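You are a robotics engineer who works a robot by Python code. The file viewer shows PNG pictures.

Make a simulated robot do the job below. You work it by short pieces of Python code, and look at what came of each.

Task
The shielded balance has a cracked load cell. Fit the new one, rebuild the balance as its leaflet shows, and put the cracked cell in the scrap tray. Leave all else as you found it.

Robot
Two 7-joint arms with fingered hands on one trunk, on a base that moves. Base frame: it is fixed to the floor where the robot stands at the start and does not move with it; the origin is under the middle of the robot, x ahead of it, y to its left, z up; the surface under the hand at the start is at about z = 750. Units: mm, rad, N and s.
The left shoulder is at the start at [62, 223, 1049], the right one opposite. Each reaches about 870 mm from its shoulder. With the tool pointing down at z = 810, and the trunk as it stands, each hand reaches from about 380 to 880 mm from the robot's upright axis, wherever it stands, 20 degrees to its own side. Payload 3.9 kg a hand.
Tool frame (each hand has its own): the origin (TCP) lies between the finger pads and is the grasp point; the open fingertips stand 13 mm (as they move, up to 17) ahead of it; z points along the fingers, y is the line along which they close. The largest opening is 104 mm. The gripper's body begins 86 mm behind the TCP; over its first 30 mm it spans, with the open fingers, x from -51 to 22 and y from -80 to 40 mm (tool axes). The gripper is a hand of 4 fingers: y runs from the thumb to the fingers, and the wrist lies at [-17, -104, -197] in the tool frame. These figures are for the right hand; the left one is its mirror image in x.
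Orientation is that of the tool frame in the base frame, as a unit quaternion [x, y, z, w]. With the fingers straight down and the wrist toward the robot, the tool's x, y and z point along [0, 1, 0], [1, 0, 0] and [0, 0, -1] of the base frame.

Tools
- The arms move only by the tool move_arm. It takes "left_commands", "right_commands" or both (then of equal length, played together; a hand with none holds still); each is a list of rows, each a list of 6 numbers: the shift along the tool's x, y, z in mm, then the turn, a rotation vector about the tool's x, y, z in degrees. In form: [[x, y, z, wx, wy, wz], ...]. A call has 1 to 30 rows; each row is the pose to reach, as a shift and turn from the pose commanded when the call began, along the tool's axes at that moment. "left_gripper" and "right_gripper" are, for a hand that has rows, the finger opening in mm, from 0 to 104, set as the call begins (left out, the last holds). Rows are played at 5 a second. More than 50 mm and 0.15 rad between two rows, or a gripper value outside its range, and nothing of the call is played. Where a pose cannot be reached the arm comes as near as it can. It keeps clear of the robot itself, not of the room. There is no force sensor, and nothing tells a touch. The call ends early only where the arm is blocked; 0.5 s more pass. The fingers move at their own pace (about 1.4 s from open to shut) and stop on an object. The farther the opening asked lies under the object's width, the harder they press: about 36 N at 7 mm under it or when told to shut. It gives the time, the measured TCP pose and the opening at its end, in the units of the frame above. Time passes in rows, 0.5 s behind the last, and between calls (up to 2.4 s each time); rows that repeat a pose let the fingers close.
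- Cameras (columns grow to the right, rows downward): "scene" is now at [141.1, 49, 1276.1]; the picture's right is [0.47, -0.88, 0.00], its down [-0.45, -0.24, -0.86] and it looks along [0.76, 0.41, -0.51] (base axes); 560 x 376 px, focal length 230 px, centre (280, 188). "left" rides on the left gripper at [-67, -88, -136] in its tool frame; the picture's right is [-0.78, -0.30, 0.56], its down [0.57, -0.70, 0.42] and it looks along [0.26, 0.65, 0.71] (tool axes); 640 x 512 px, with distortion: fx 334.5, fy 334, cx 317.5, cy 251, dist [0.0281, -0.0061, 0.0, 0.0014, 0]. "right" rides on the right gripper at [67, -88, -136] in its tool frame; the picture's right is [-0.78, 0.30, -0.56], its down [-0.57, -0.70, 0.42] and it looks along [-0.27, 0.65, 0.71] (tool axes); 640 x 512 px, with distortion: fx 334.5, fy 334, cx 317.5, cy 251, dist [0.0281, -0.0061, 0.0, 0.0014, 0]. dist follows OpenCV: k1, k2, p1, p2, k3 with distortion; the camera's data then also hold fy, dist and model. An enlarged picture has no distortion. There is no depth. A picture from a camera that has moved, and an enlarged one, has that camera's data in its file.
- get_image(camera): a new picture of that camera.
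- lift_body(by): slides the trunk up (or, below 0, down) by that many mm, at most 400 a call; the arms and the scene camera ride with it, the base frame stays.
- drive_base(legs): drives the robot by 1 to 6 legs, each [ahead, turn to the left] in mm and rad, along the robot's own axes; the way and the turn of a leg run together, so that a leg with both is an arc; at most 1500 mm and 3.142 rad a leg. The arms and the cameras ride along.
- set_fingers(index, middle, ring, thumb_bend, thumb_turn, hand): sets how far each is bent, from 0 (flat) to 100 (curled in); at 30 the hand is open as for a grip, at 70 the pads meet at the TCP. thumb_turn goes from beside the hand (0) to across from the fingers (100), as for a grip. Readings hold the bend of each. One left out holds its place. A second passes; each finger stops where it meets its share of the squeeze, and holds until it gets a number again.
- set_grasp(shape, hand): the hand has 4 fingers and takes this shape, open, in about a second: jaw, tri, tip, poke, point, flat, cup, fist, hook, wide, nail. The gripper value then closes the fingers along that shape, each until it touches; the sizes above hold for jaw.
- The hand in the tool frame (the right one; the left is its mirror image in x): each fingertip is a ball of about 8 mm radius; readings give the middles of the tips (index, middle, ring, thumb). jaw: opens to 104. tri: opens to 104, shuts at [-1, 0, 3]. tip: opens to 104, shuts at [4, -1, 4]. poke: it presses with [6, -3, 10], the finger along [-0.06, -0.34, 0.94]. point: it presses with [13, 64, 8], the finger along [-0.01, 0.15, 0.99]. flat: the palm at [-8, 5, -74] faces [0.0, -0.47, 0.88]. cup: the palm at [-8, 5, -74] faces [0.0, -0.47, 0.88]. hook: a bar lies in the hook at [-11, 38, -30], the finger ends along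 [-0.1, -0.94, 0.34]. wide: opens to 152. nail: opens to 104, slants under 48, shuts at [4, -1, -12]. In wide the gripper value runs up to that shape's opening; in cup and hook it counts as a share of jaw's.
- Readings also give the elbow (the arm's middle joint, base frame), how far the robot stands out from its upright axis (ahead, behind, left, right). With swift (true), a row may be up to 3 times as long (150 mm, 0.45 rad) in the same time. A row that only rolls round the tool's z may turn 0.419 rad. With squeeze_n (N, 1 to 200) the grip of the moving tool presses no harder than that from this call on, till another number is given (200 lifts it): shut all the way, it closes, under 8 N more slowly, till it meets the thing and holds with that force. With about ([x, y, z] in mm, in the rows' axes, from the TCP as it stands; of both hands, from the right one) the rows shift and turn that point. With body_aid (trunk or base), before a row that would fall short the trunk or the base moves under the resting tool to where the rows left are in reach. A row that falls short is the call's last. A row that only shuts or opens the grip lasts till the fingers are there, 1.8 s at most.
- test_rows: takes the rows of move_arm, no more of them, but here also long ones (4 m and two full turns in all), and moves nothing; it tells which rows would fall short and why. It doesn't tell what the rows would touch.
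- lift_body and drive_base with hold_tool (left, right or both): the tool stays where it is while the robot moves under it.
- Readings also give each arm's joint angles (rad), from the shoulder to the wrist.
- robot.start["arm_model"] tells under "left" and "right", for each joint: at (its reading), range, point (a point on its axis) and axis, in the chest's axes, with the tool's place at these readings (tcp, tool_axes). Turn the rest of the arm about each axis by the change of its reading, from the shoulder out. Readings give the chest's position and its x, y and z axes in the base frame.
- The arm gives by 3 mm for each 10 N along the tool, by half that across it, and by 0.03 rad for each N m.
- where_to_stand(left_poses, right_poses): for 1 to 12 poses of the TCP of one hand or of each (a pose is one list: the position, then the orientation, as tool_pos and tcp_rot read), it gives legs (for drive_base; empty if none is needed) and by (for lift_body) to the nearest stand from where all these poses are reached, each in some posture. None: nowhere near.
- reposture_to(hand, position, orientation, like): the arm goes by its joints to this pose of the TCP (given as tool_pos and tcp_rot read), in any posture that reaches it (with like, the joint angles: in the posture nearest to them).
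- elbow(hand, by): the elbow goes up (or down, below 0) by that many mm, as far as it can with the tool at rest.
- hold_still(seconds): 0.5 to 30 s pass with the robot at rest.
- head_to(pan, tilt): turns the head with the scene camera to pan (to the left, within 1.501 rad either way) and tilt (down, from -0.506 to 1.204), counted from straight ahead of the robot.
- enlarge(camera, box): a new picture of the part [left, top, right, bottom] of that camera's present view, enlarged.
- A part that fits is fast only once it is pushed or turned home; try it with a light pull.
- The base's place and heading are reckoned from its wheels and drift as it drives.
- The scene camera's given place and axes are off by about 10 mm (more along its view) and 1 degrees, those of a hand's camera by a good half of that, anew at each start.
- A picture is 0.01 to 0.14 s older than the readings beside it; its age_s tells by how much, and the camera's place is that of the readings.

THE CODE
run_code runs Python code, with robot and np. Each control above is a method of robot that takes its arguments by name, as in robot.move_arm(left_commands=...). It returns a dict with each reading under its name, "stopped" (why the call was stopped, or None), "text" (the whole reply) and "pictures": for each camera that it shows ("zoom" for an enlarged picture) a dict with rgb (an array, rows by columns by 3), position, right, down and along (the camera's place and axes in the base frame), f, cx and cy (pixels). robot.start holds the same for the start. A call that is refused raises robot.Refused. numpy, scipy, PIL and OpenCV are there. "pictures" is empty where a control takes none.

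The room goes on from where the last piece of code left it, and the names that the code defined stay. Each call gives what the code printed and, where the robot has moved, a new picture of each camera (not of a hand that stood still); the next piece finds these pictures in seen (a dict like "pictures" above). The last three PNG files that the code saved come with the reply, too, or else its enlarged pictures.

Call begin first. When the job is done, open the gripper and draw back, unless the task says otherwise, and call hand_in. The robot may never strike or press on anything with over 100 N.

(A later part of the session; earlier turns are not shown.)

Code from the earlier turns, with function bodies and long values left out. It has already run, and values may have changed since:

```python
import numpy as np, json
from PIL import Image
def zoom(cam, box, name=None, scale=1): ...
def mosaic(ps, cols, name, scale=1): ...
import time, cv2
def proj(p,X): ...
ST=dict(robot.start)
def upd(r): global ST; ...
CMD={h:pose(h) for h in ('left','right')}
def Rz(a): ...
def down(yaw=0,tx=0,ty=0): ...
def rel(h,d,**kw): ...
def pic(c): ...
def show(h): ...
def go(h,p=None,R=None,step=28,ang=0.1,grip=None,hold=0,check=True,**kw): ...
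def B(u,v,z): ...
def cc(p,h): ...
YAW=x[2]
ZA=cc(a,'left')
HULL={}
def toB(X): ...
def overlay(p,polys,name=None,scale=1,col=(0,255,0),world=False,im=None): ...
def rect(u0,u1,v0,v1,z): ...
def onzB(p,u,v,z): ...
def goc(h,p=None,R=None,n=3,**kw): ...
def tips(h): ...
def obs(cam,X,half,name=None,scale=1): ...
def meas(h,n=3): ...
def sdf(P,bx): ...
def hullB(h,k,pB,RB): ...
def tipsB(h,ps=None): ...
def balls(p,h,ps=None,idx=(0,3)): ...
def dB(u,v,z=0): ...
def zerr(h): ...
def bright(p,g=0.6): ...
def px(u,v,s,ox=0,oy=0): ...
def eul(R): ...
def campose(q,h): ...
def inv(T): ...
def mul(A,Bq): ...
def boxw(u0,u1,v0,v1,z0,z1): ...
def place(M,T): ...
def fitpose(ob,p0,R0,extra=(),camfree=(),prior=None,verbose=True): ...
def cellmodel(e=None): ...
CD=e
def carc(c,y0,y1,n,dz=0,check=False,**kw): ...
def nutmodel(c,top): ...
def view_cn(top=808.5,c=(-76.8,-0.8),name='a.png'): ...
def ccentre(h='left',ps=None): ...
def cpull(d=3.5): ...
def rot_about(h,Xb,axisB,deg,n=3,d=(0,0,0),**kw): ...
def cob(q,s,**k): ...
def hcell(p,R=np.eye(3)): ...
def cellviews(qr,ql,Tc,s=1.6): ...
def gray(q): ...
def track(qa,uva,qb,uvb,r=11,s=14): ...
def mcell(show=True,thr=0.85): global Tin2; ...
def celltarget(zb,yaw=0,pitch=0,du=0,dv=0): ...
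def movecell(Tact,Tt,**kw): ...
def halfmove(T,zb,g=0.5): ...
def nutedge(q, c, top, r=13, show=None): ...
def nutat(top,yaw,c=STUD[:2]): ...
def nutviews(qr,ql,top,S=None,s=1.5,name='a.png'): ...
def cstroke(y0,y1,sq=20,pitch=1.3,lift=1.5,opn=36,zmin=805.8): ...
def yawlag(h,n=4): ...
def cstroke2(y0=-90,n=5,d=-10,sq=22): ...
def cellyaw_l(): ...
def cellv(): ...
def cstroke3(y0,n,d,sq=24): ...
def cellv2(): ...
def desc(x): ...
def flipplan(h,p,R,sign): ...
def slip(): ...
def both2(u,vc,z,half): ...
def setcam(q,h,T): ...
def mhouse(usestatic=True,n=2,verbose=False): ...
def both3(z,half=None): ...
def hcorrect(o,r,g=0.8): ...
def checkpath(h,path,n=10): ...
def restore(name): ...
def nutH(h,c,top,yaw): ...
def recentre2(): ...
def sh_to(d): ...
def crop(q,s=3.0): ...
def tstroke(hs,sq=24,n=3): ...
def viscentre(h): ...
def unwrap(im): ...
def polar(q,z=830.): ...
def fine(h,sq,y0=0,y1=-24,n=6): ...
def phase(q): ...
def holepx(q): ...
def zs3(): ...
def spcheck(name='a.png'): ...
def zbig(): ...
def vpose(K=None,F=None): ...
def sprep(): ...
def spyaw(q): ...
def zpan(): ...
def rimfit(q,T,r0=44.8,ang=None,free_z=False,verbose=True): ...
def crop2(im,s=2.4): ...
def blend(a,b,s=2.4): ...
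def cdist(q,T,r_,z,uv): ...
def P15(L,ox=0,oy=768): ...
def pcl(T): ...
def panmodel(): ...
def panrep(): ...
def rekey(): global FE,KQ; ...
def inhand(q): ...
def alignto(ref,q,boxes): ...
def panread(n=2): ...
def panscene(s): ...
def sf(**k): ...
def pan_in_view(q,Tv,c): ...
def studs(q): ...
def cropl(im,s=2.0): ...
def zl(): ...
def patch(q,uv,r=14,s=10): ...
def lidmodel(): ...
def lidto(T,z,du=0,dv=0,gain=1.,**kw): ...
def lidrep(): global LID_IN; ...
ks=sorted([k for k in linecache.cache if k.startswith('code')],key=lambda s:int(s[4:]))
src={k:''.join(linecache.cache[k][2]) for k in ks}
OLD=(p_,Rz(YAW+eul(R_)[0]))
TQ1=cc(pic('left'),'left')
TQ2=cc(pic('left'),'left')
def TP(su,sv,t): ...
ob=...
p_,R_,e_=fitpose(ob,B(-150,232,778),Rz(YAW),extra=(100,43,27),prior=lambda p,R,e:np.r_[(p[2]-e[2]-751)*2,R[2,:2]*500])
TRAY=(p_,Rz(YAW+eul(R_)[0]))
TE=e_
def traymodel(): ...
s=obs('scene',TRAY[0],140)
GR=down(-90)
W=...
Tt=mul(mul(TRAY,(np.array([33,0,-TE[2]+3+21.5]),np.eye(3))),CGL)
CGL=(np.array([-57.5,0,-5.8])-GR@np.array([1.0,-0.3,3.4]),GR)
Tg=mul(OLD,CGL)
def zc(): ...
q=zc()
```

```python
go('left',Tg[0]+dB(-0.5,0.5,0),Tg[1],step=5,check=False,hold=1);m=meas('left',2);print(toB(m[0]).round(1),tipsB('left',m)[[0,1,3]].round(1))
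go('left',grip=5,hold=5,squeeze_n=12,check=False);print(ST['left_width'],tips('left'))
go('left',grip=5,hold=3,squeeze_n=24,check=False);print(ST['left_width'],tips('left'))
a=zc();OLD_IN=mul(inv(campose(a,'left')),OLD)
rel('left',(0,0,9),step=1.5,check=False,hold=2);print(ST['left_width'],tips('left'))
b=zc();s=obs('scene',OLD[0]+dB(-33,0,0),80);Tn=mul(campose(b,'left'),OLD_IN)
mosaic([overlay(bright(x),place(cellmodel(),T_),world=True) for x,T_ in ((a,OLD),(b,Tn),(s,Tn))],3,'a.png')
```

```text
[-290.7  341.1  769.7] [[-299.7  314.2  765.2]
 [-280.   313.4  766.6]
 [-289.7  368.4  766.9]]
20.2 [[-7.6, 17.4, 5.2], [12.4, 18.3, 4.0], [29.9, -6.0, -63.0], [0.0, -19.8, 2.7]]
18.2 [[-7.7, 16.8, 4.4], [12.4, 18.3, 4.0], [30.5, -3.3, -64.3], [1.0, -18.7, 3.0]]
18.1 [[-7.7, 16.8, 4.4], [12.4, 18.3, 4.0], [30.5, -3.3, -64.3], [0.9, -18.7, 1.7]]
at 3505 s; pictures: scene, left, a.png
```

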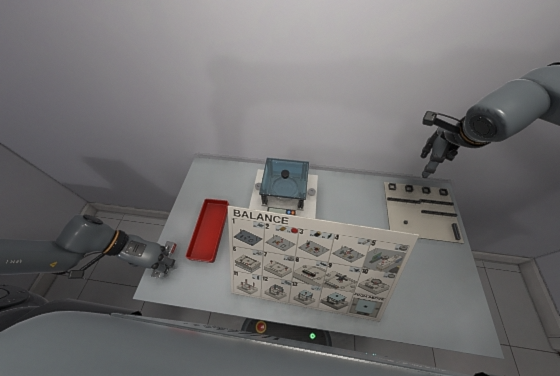

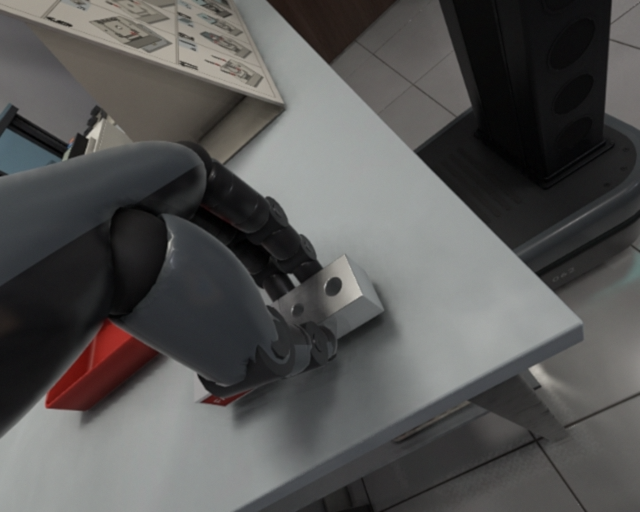

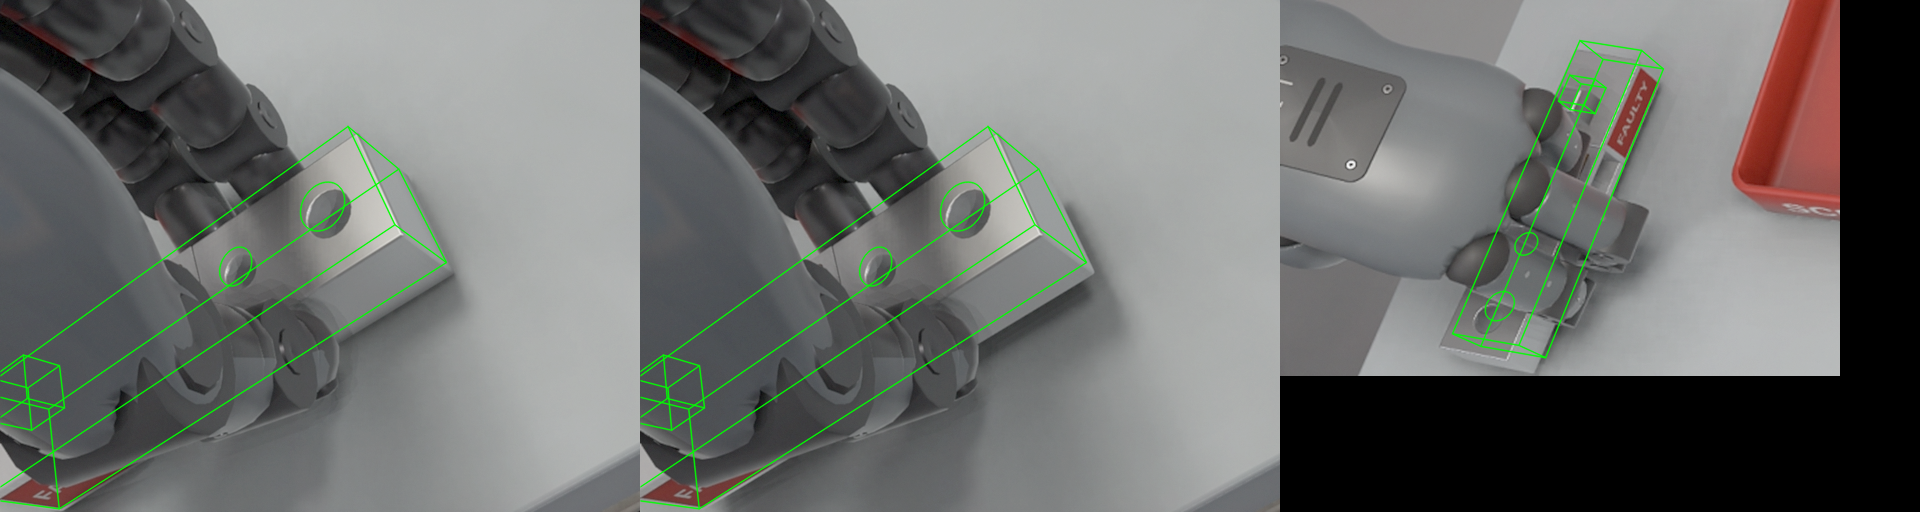

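```python
rel('left',(0,0,50),step=6,check=False);print(ST['left_width'])
TRAY=(B(-149,235.2,782),Rz(YAW+1.2))
Tt=mul(mul(TRAY,(np.array([33,0,-31+3+21.5]),np.eye(3))),CGL);print(toB(Tt[0]))
go('left',Tt[0]+[0,0,58],Tt[1],step=10,ang=0.02)
goc('left',Tt[0]+[0,0,36],Tt[1],step=6);show('left')
q=cc(zoom('left',[130,130,500,426]),'left');s=obs('scene',TRAY[0],130);Tn=mul(campose(q,'left'),OLD_IN)
TE=np.array([104,42.7,31])
def traymodel(): return [rect(-TE[0],TE[0],-TE[1],TE[1],0),rect(-TE[0]+3,TE[0]-3,-TE[1]+3,TE[1]-3,0)]
mosaic([overlay(x,place(traymodel(),TRAY),world=True,col=(255,255,0),scale=1.5,im=overlay(bright(x),place(cellmodel(),Tn),world=True,scale=1.5)) for x in (q,s)],2,'a.png')
```

```text
17.8
[-174.49  234.37  773.1 ]
left tcp [506.1 709.2 809.2] err [-0.82  0.63  0.1 ] [ 0.11  0.01 -0.32] w 17.4 q [ 0.61  1.43 -1.58  1.62 -0.59  0.61  1.03] elbow [288.6, 888.2, 1261.4] {'wrist': 176, 'fore': 235, 'upper': 339, 'hand': 138, 'cam': 194} chest [172.3, 377.0, 1302.1]
at 3513 s; pictures: scene, left, a.png
```

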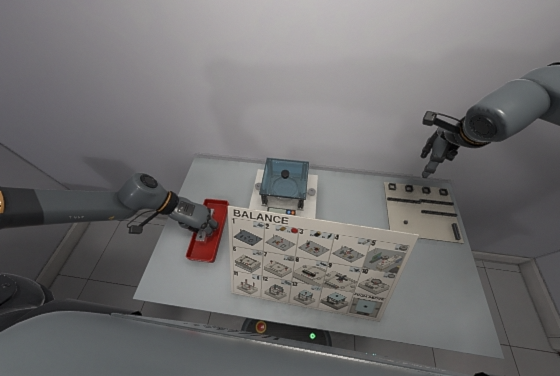

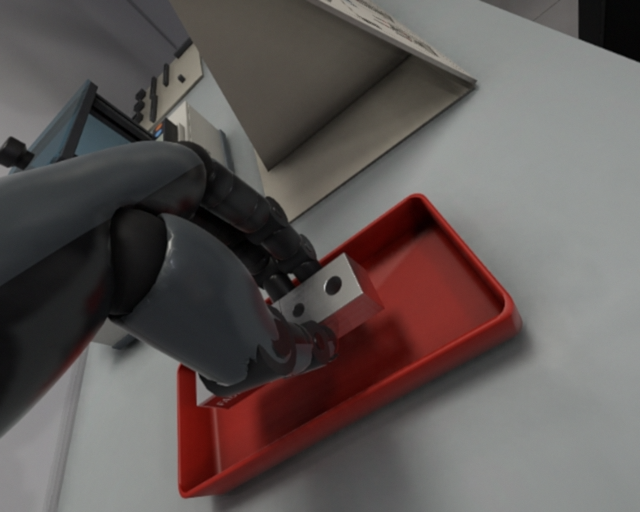

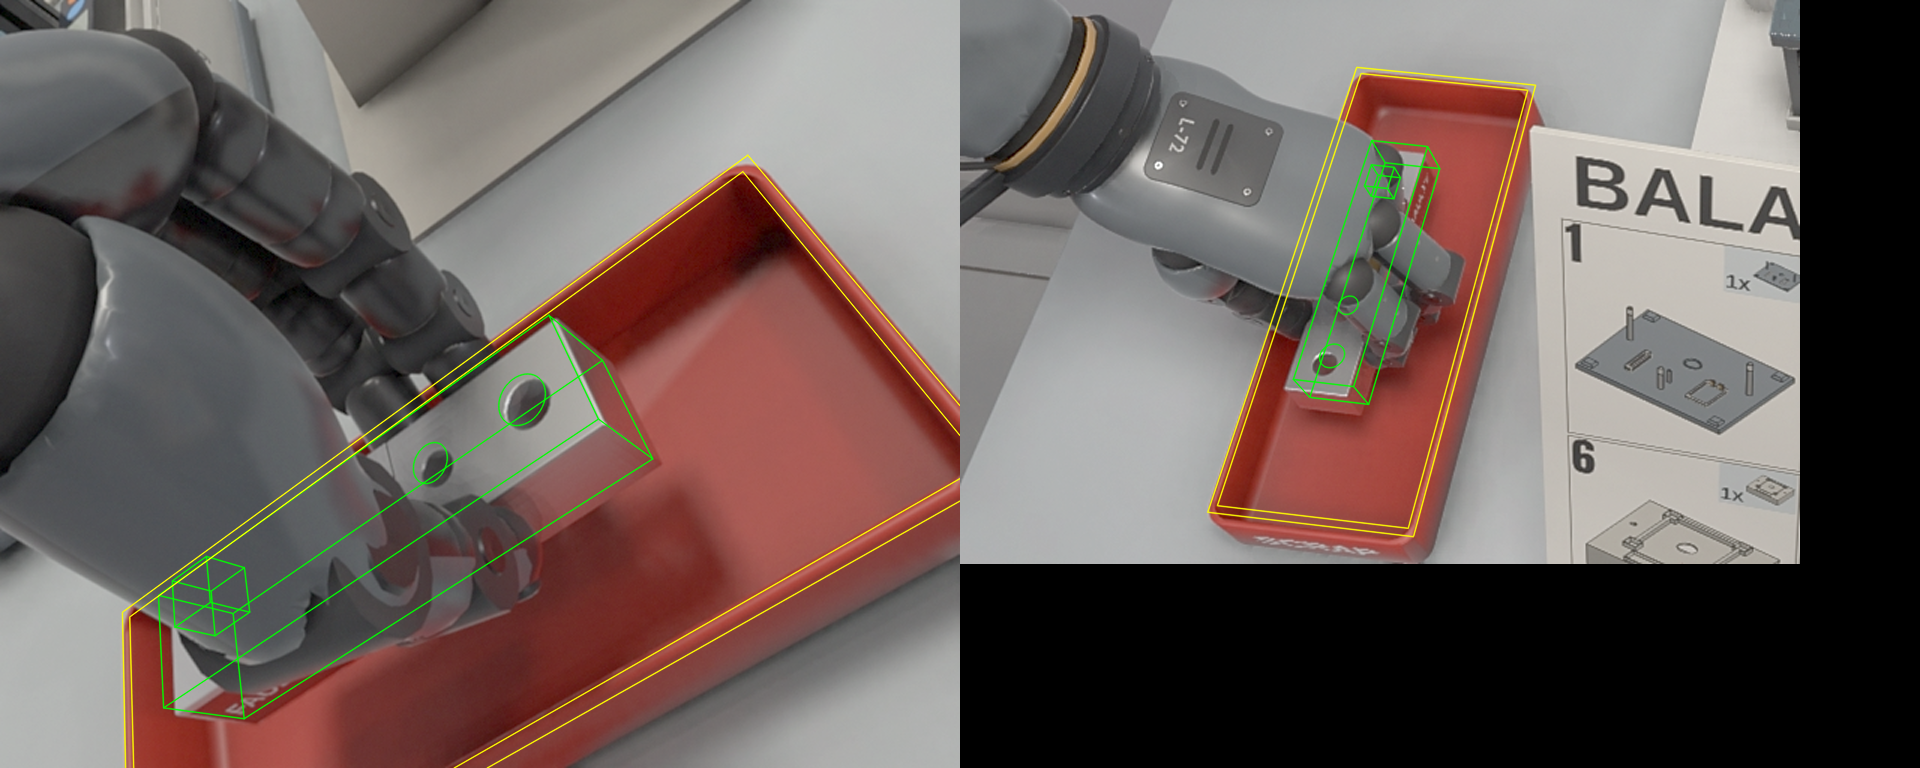

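```python
goc('left',Tt[0]+[0,0,15],Tt[1],step=4,check=False)
go('left',Tt[0]+[0,0,5],Tt[1],step=3,check=False,hold=1)
def zt(): return cc(zoom('left',[280,130,530,330]),'left')
q0_=zt();cn=proj(q0_,TRAY[0]+TRAY[1]@[-101,-40,0])[0];cl=proj(q0_,mul(mul(campose(q0_,'left'),OLD_IN),(np.array([CD[6],0,0]),np.eye(3)))[0])[0];prev=cn
for i in range(7):
    rel('left',(0,0,-1.4),check=False,hold=1);q=zt();u,sc=track(q0_,cn,q,prev,r=22,s=12);u2,_=track(q0_,cl,q,cl,r=25,s=10);e_=zerr('left')
    print(round(CMD['left'][0][2],1),'tray',(u-prev).round(1),round(sc,2),'cell',(u2-cl).round(1),'err',e_[0].round(1),e_[1].round(1),ST['left_width']);prev=u
    if (e_[0][2]+e_[1][2])/2>1.8: break
s=obs('scene',TRAY[0],110)
mosaic([cv2.resize(bright(x)['rgb'],None,fx=1.5,fy=1.5,interpolation=cv2.INTER_CUBIC) for x in (cc(zoom('left',[130,130,500,426]),'left'),s)],2,'a.png')
```

```text
776.7 tray [ -1.5 -10.3] 1.0 cell [0.  0.2] err [ 0.1 -0.7  1.3] [ 0.1 -0.3  0.8] 17.0
775.3 tray [-8.3 -4.9] 1.0 cell [0.  0.2] err [-1.9 -0.2  0.7] [-0.9 -0.5  0.3] 17.0
773.9 tray [-4.2 -7.6] 1.0 cell [1.  0.8] err [ 0.1 -0.3  0.2] [-1.6 -0.3 -0.3] 16.6
772.5 tray [-1.3 -3.4] 1.0 cell [ 3.6 -4.3] err [-0.8 -0.1  1. ] [-1.2 -0.1  0.8] 16.1
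771.1 tray [-0.3  0.1] 1.0 cell [ 2.6 -3.9] err [-1.7 -0.   2.4] [-1.2 -0.6  2.1] 16.1
at 3520 s; pictures: scene, left, a.png
```

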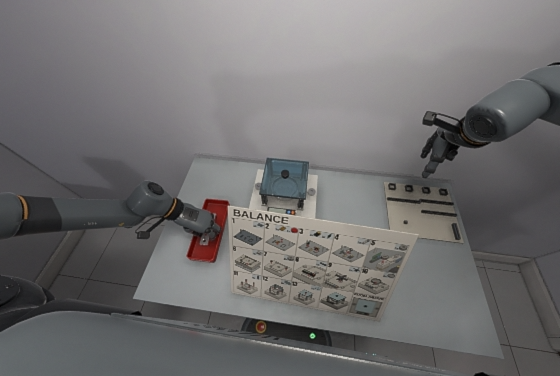

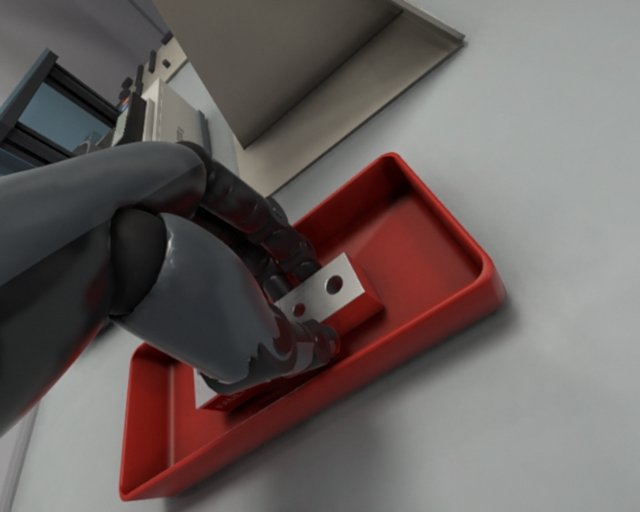

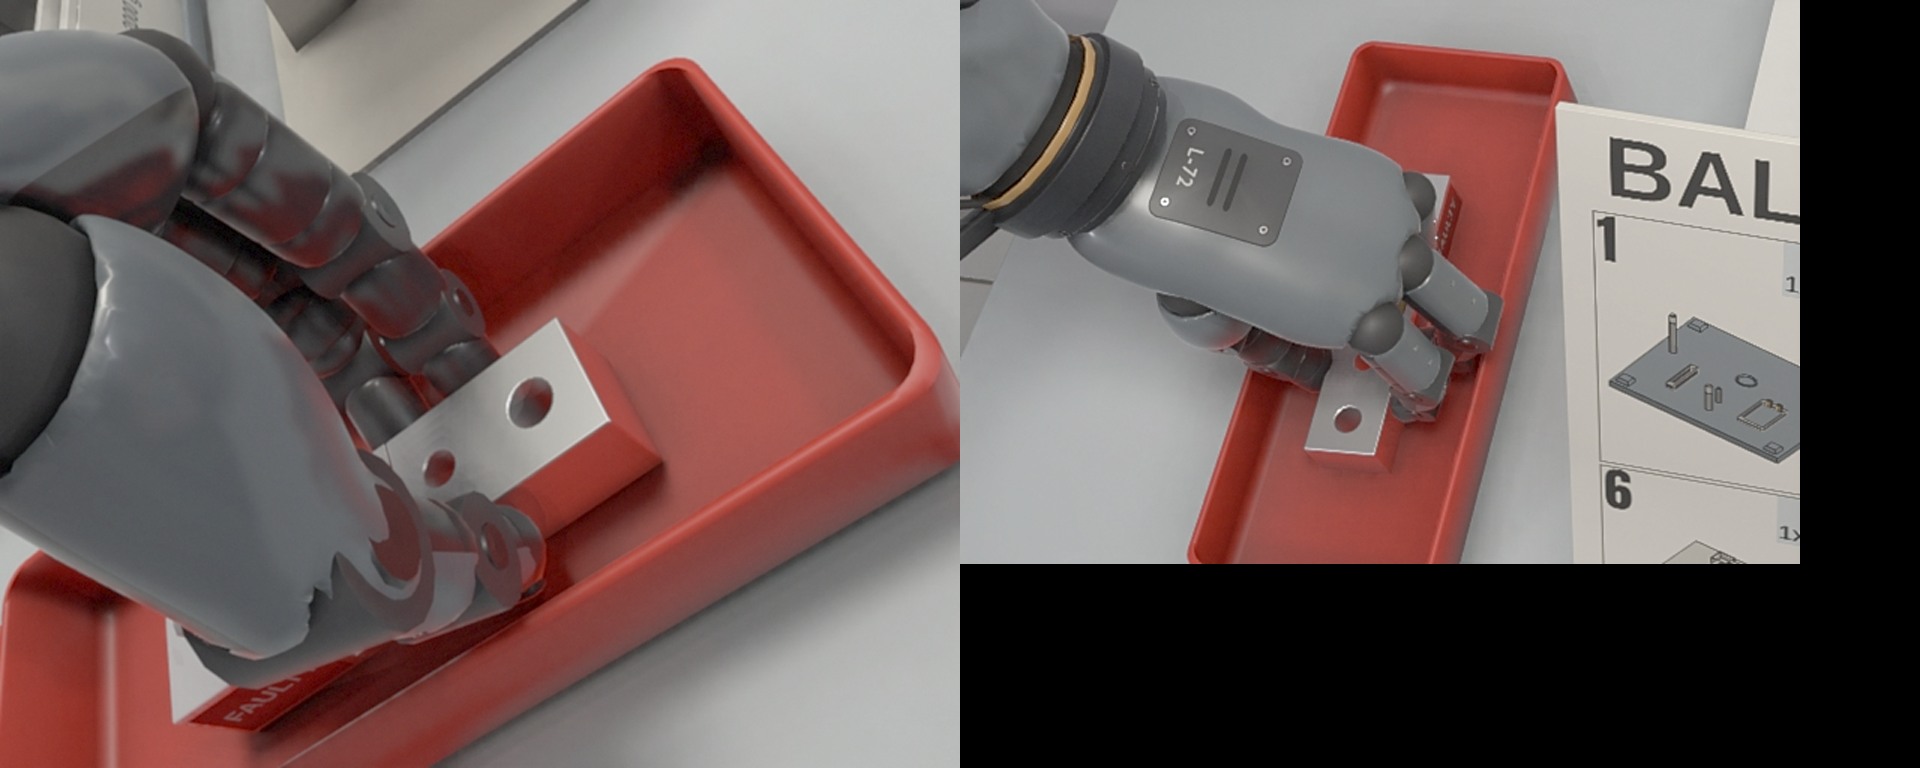

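```python
rel('left',(0,0,1.8),check=False)
go('left',grip=29.5,hold=6,check=False);print(ST['left_width'],tips('left'));a=zc()
rel('left',(0,0,7),step=1.8,check=False);print(ST['left_width'],tips('left'));b=zc();s=obs('scene',TRAY[0],110)
mosaic([bright(x) for x in (a,b,s)],3,'a.png')
```

```text
27.5 [[-9.4, 23.0, 4.0], [10.6, 20.5, 3.9], [29.5, -7.2, -54.2], [0.6, -21.5, 3.1]]
28.3 [[-9.9, 20.4, 3.1], [11.2, 21.2, 3.6], [30.4, -7.4, -56.3], [-1.6, -19.7, 3.2]]
at 3525 s; pictures: scene, left, a.png
```

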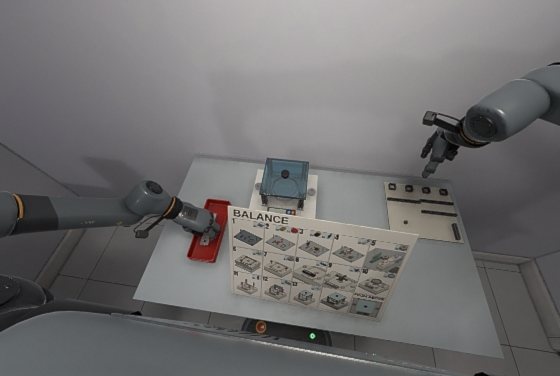

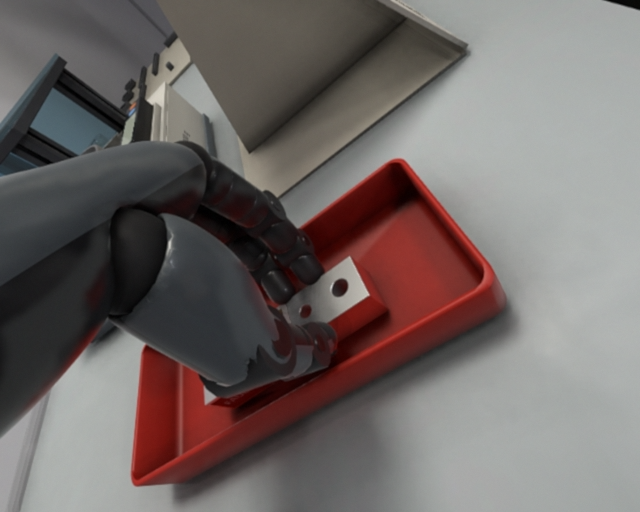

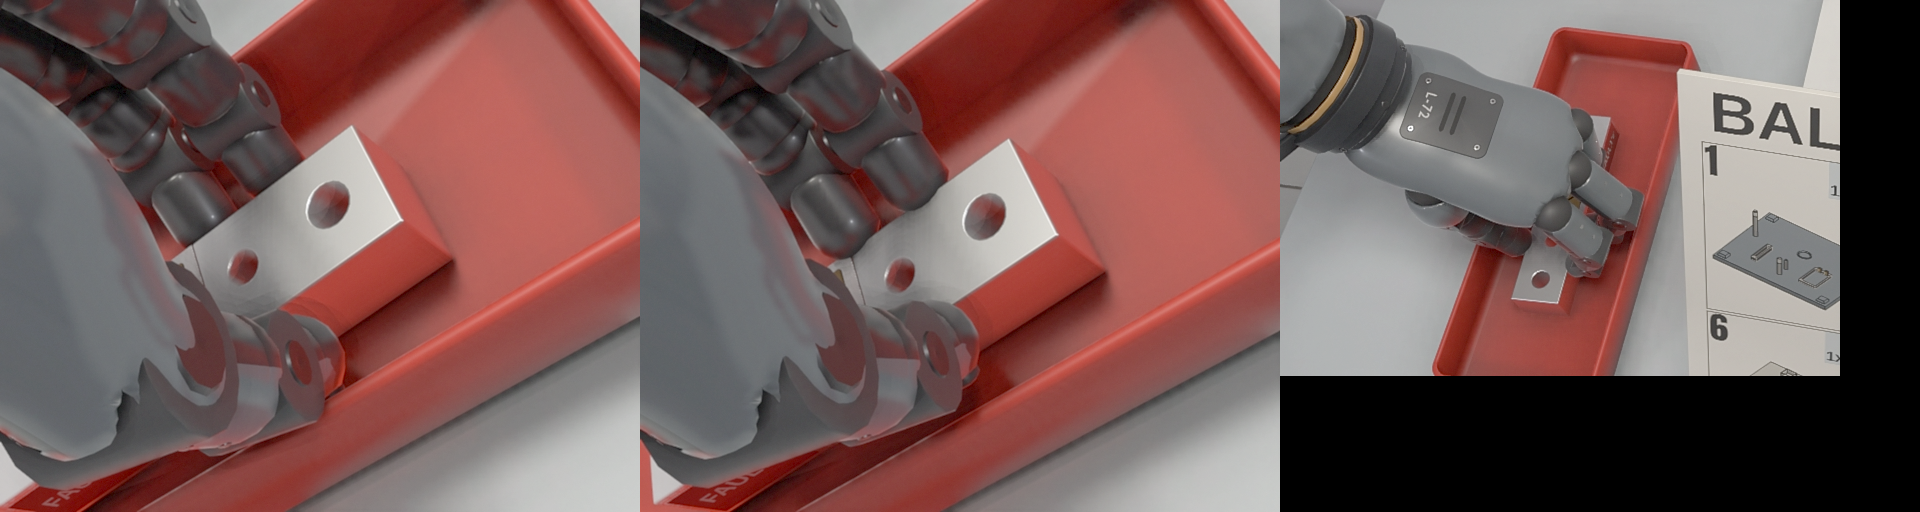

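```python
rel('left',(0,0,10),step=2.5,check=False);print(tips('left'));rel('left',(0,0,40),step=7,check=False)
go('left',B(-120,310,980),down(YAW-90),step=18,grip=80)
F1=obs('left',TRAY[0],120)
go('left',B(-10,250,1010),down(YAW-90),step=18);show('left')
F2=obs('left',B(0,0,840),130);F3=obs('scene',B(0,0,840),130);F4=obs('scene',TRAY[0],130)
mosaic([overlay(bright(F1),place(traymodel(),TRAY),world=True,scale=1.5,col=(255,255,0))]+[cv2.resize(bright(x)['rgb'],None,fx=1.5,fy=1.5,interpolation=cv2.INTER_CUBIC) for x in (F2,F4,F3)],2,'a.png')
st0=robot.start['pictures']
mosaic([st0['scene']['rgb'],pic('scene')['rgb']],2,'b.png',1.6)
```

```text
[[-9.2, 22.4, 4.3], [11.2, 20.9, 3.8], [29.8, -7.0, -53.8], [0.1, -24.6, 3.2]]
left tcp [ 667.3  742.8 1009. ] err [-1.31  0.18 -1.  ] [0.11 0.01 0.07] w 80.1 q [ 1.06  1.42 -1.48  1.36 -0.67  1.12  1.39] elbow [348.0, 870.5, 1315.5] {'wrist': 314, 'fore': 333, 'upper': 339, 'hand': 239, 'cam': 266} chest [173.2, 376.3, 1302.1]
at 3532 s; pictures: scene, left, a.png, b.png
```

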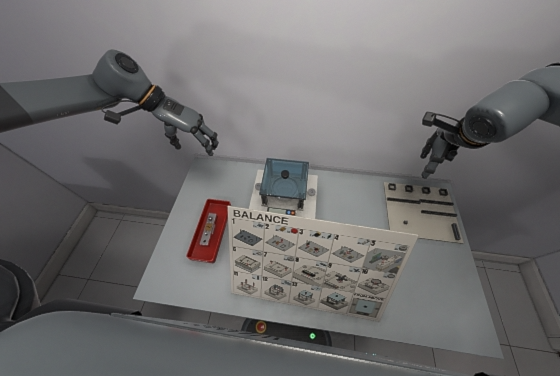

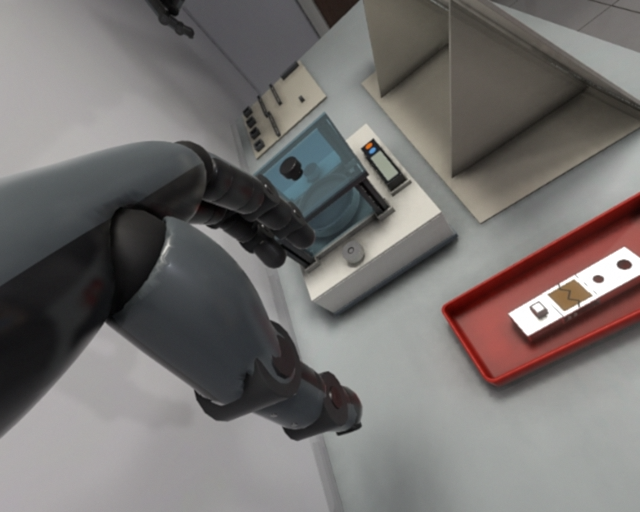

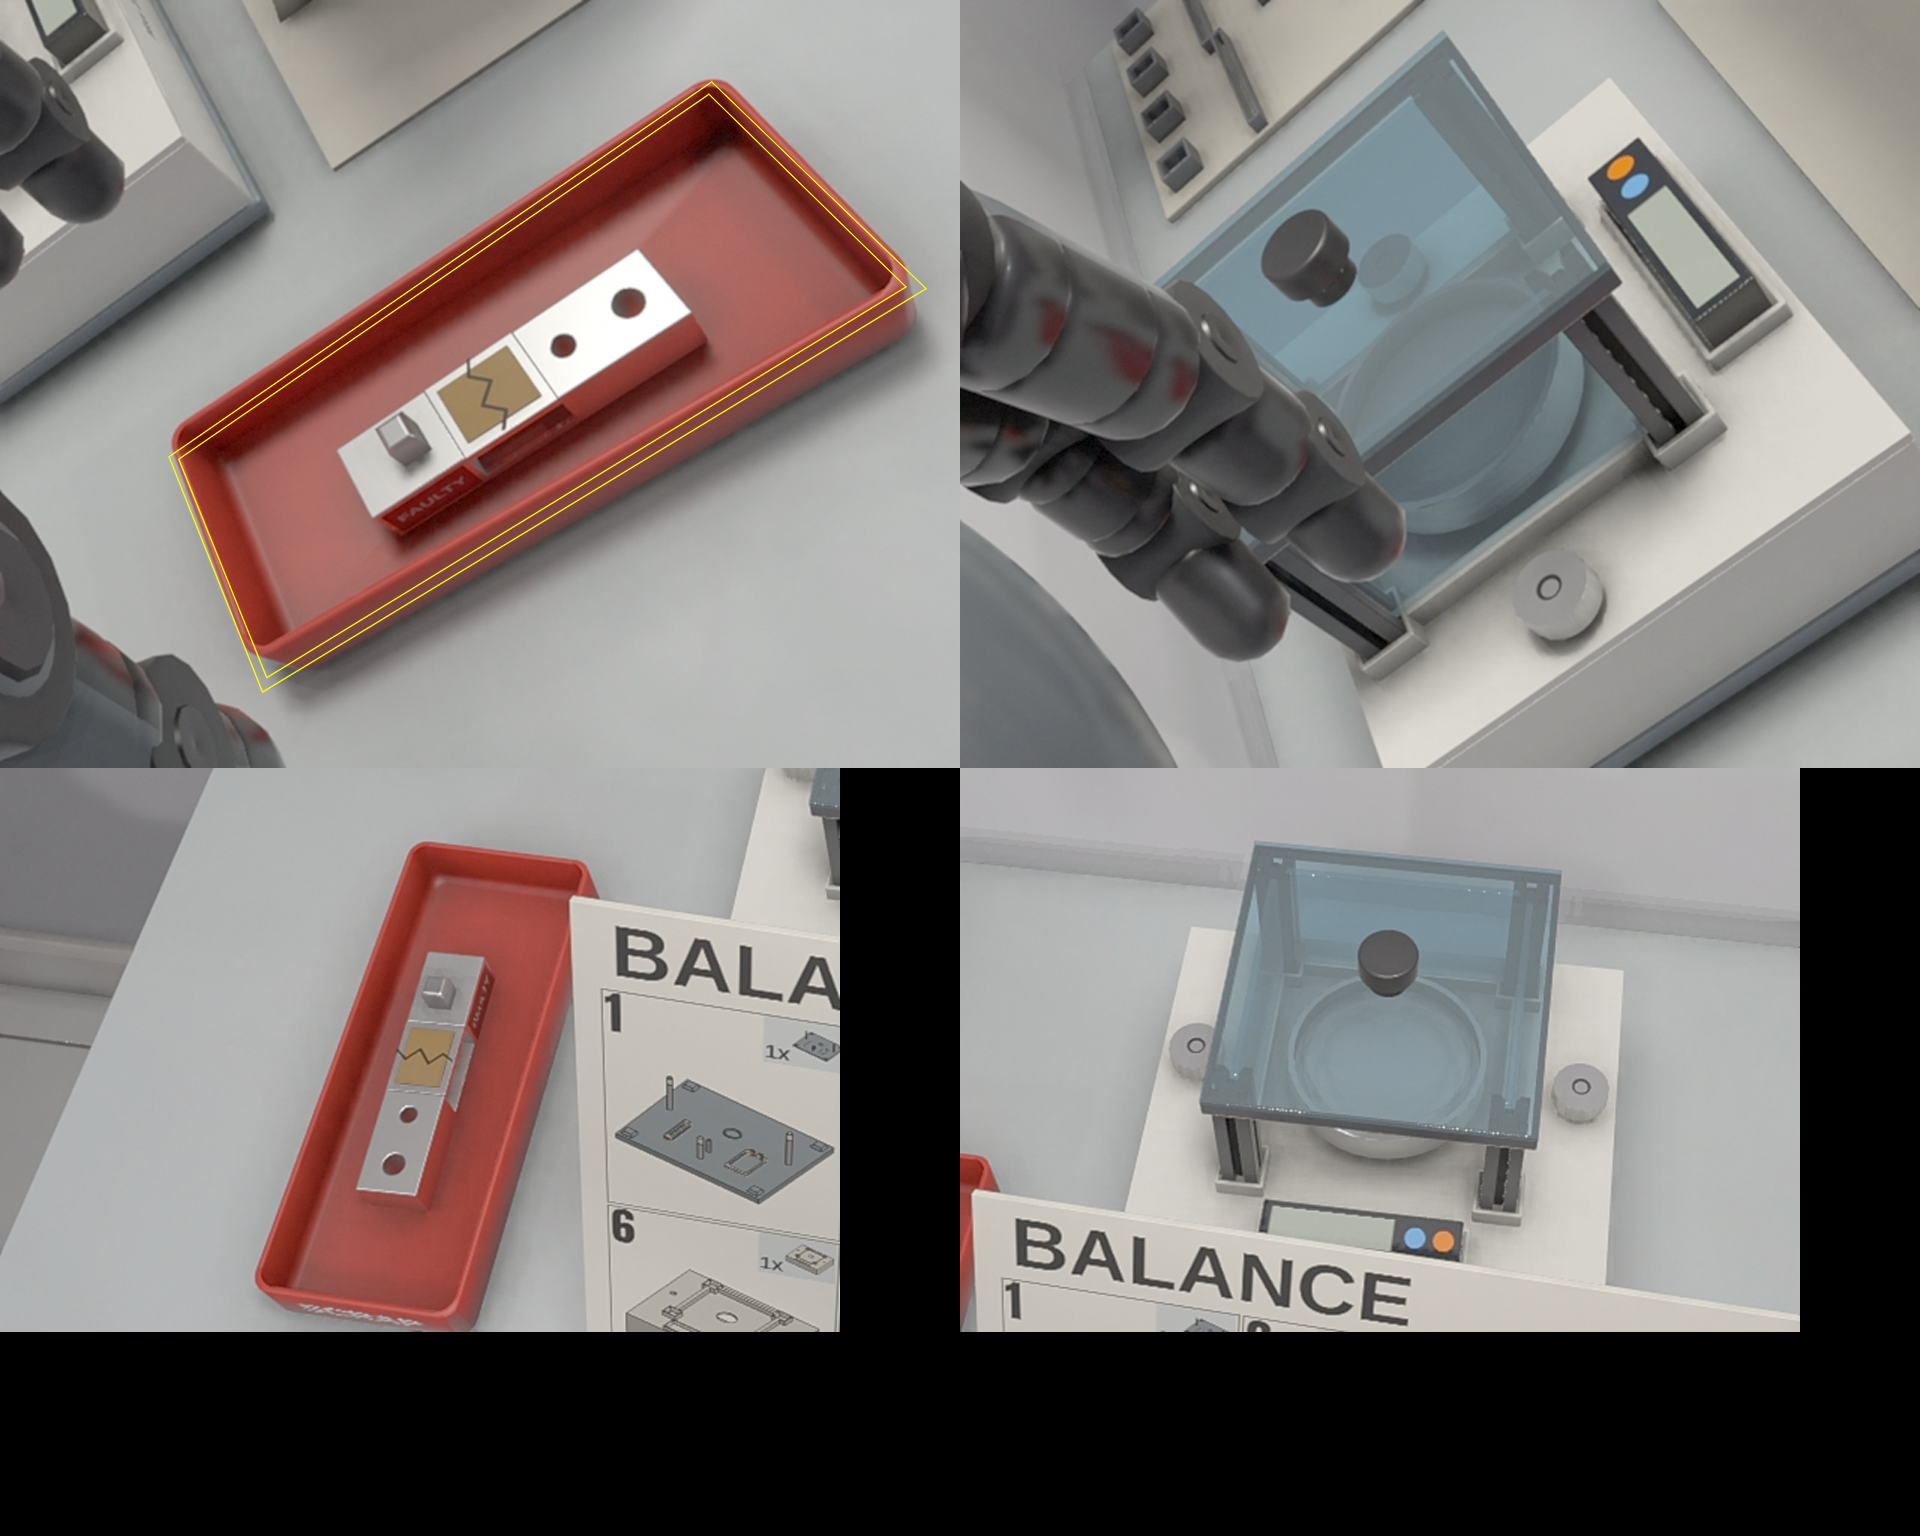

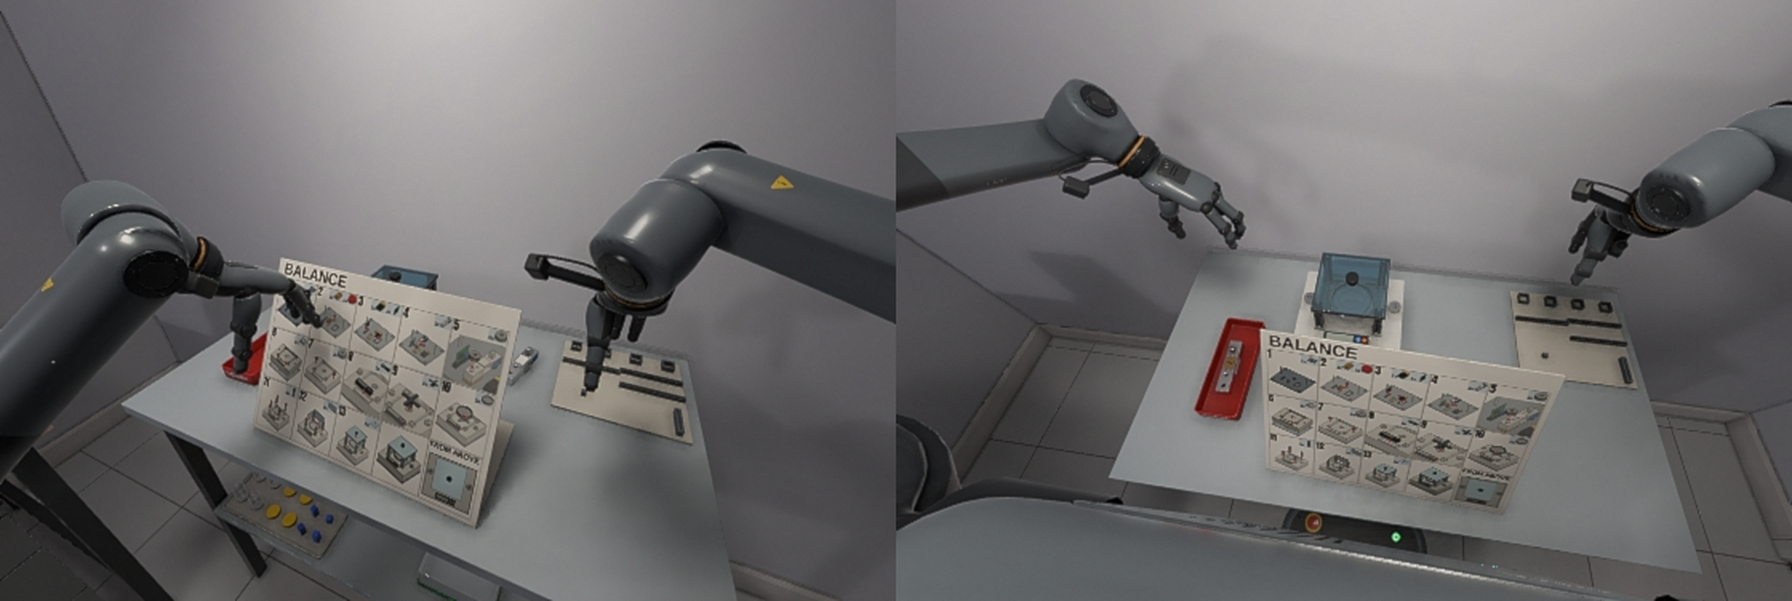

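```python
go('right',B(-10,-380,1080),down(YAW-20,10),step=18,grip=90)
go('left',B(-90,270,1100),down(YAW-88),step=18,grip=100);show('left');show('right')
upd(robot.hold_still(seconds=2))
G1=studs(obs('left',B(0,0,845),120));G2=studs(obs('scene',B(0,0,850),105))
PM=[rect(a-9,a+9,b-9,b+9,824) for a in(-57.5,57.5) for b in(-57.5,57.5)]+[[(-48,57.5,891),(48,57.5,891)],[(-48,-57.5,891),(48,-57.5,891)],[(57.5,-48,891),(57.5,48,891)],rect(-70,70,-70,70,898),rect(-108,78,-108,108,815)]
mosaic([overlay(bright(G1),PM,scale=1.5),overlay(bright(G2),PM,scale=1.5),cv2.resize(bright(G1)['rgb'],None,fx=1.5,fy=1.5,interpolation=cv2.INTER_CUBIC),overlay(bright(ZA),PM,scale=1.5)],2,'a.png')
```

```text
left tcp [ 585.2  753.2 1098.5] err [-1.66 -0.29 -1.5 ] [-0.1  -0.24 -0.09] w 95.2 q [ 1.06  1.81 -1.4   1.74 -0.64  1.16  1.46] elbow [253.5, 886.2, 1379.2] {'wrist': 354, 'fore': 371, 'upper': 348, 'hand': 258, 'cam': 316} chest [172.7, 376.3, 1302.1]
right tcp [ 738.7  116.3 1081.3] err [-0.82 -0.33  1.3 ] [-0.12  0.23 -0.31] w 90.9 q [ 1.07  1.59 -1.11  1.83 -1.82  1.14 -2.21] elbow [401.1, -92.1, 1357.6] {'wrist': 257, 'fore': 315, 'upper': 333, 'hand': 220, 'cam': 243} chest [172.7, 376.3, 1302.1]
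at 3537 s; pictures: scene, right, left, a.png
```

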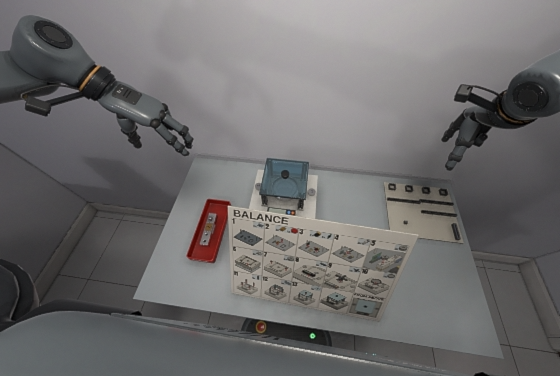

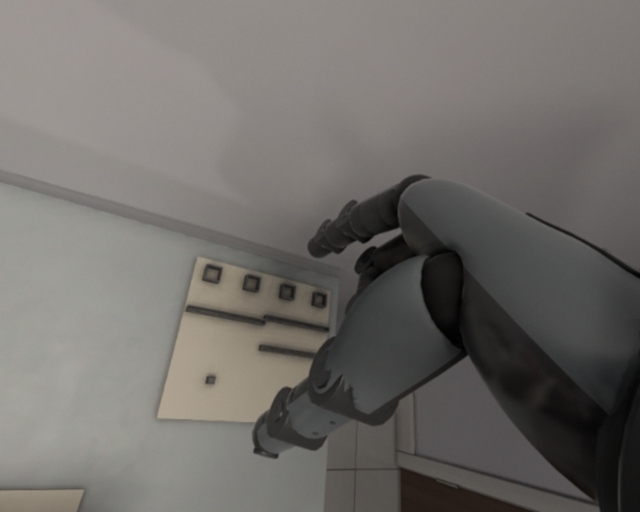

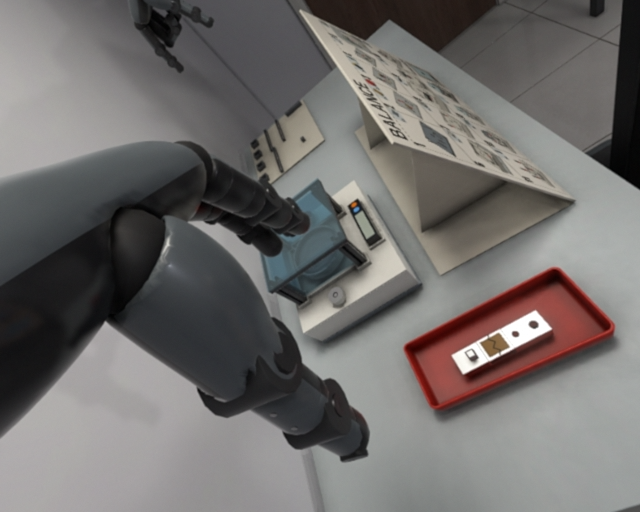

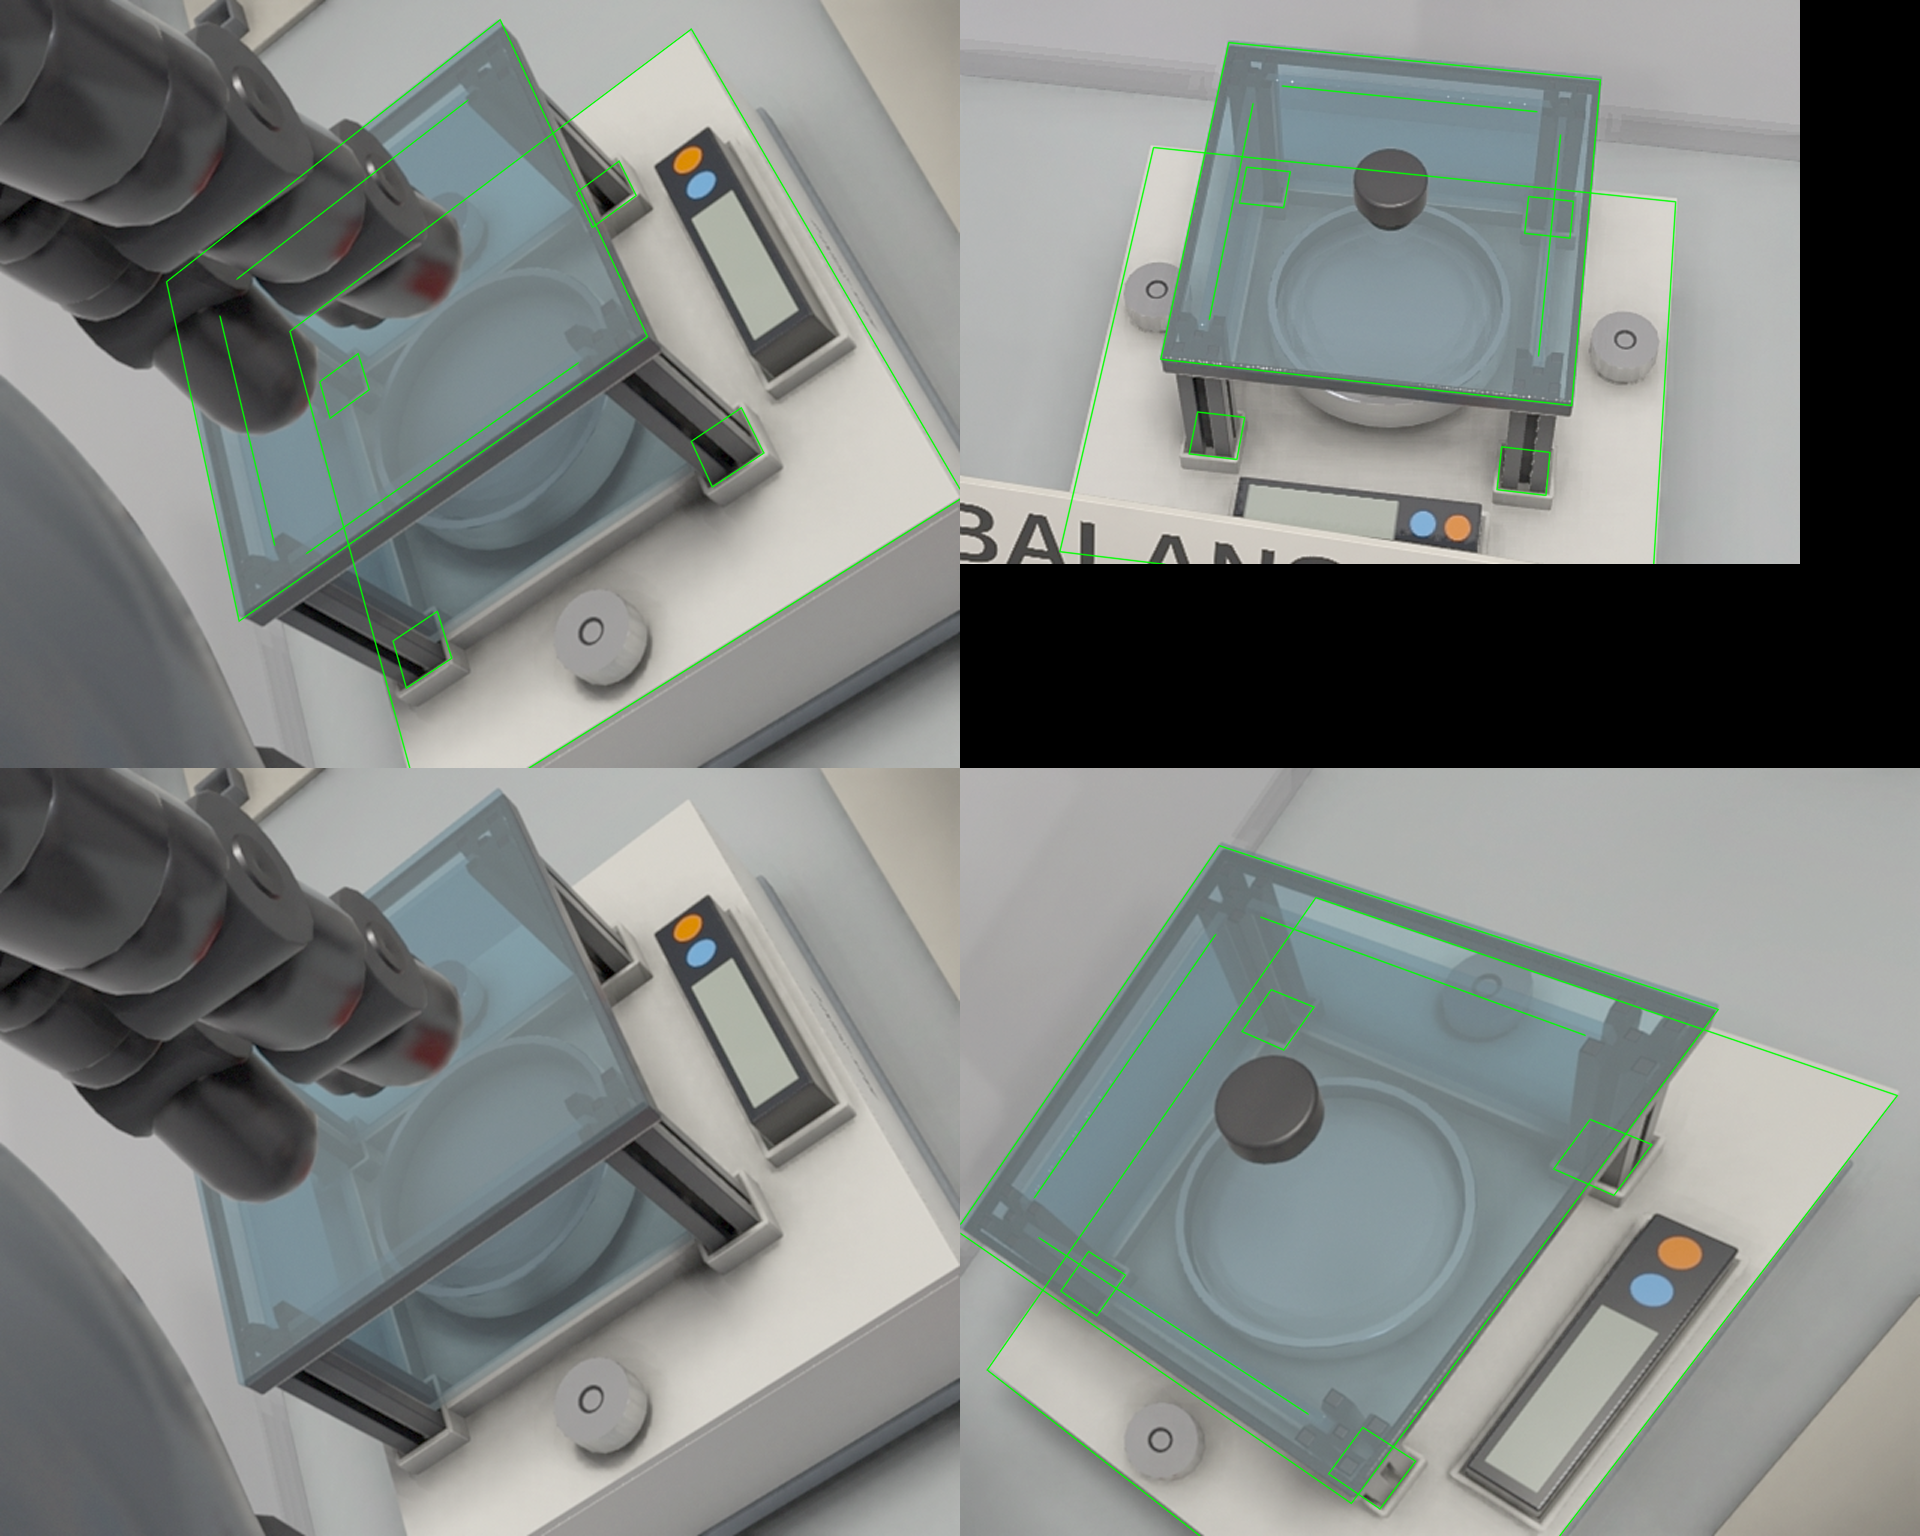

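Request:
hand_in()

```text
Handed in.
```

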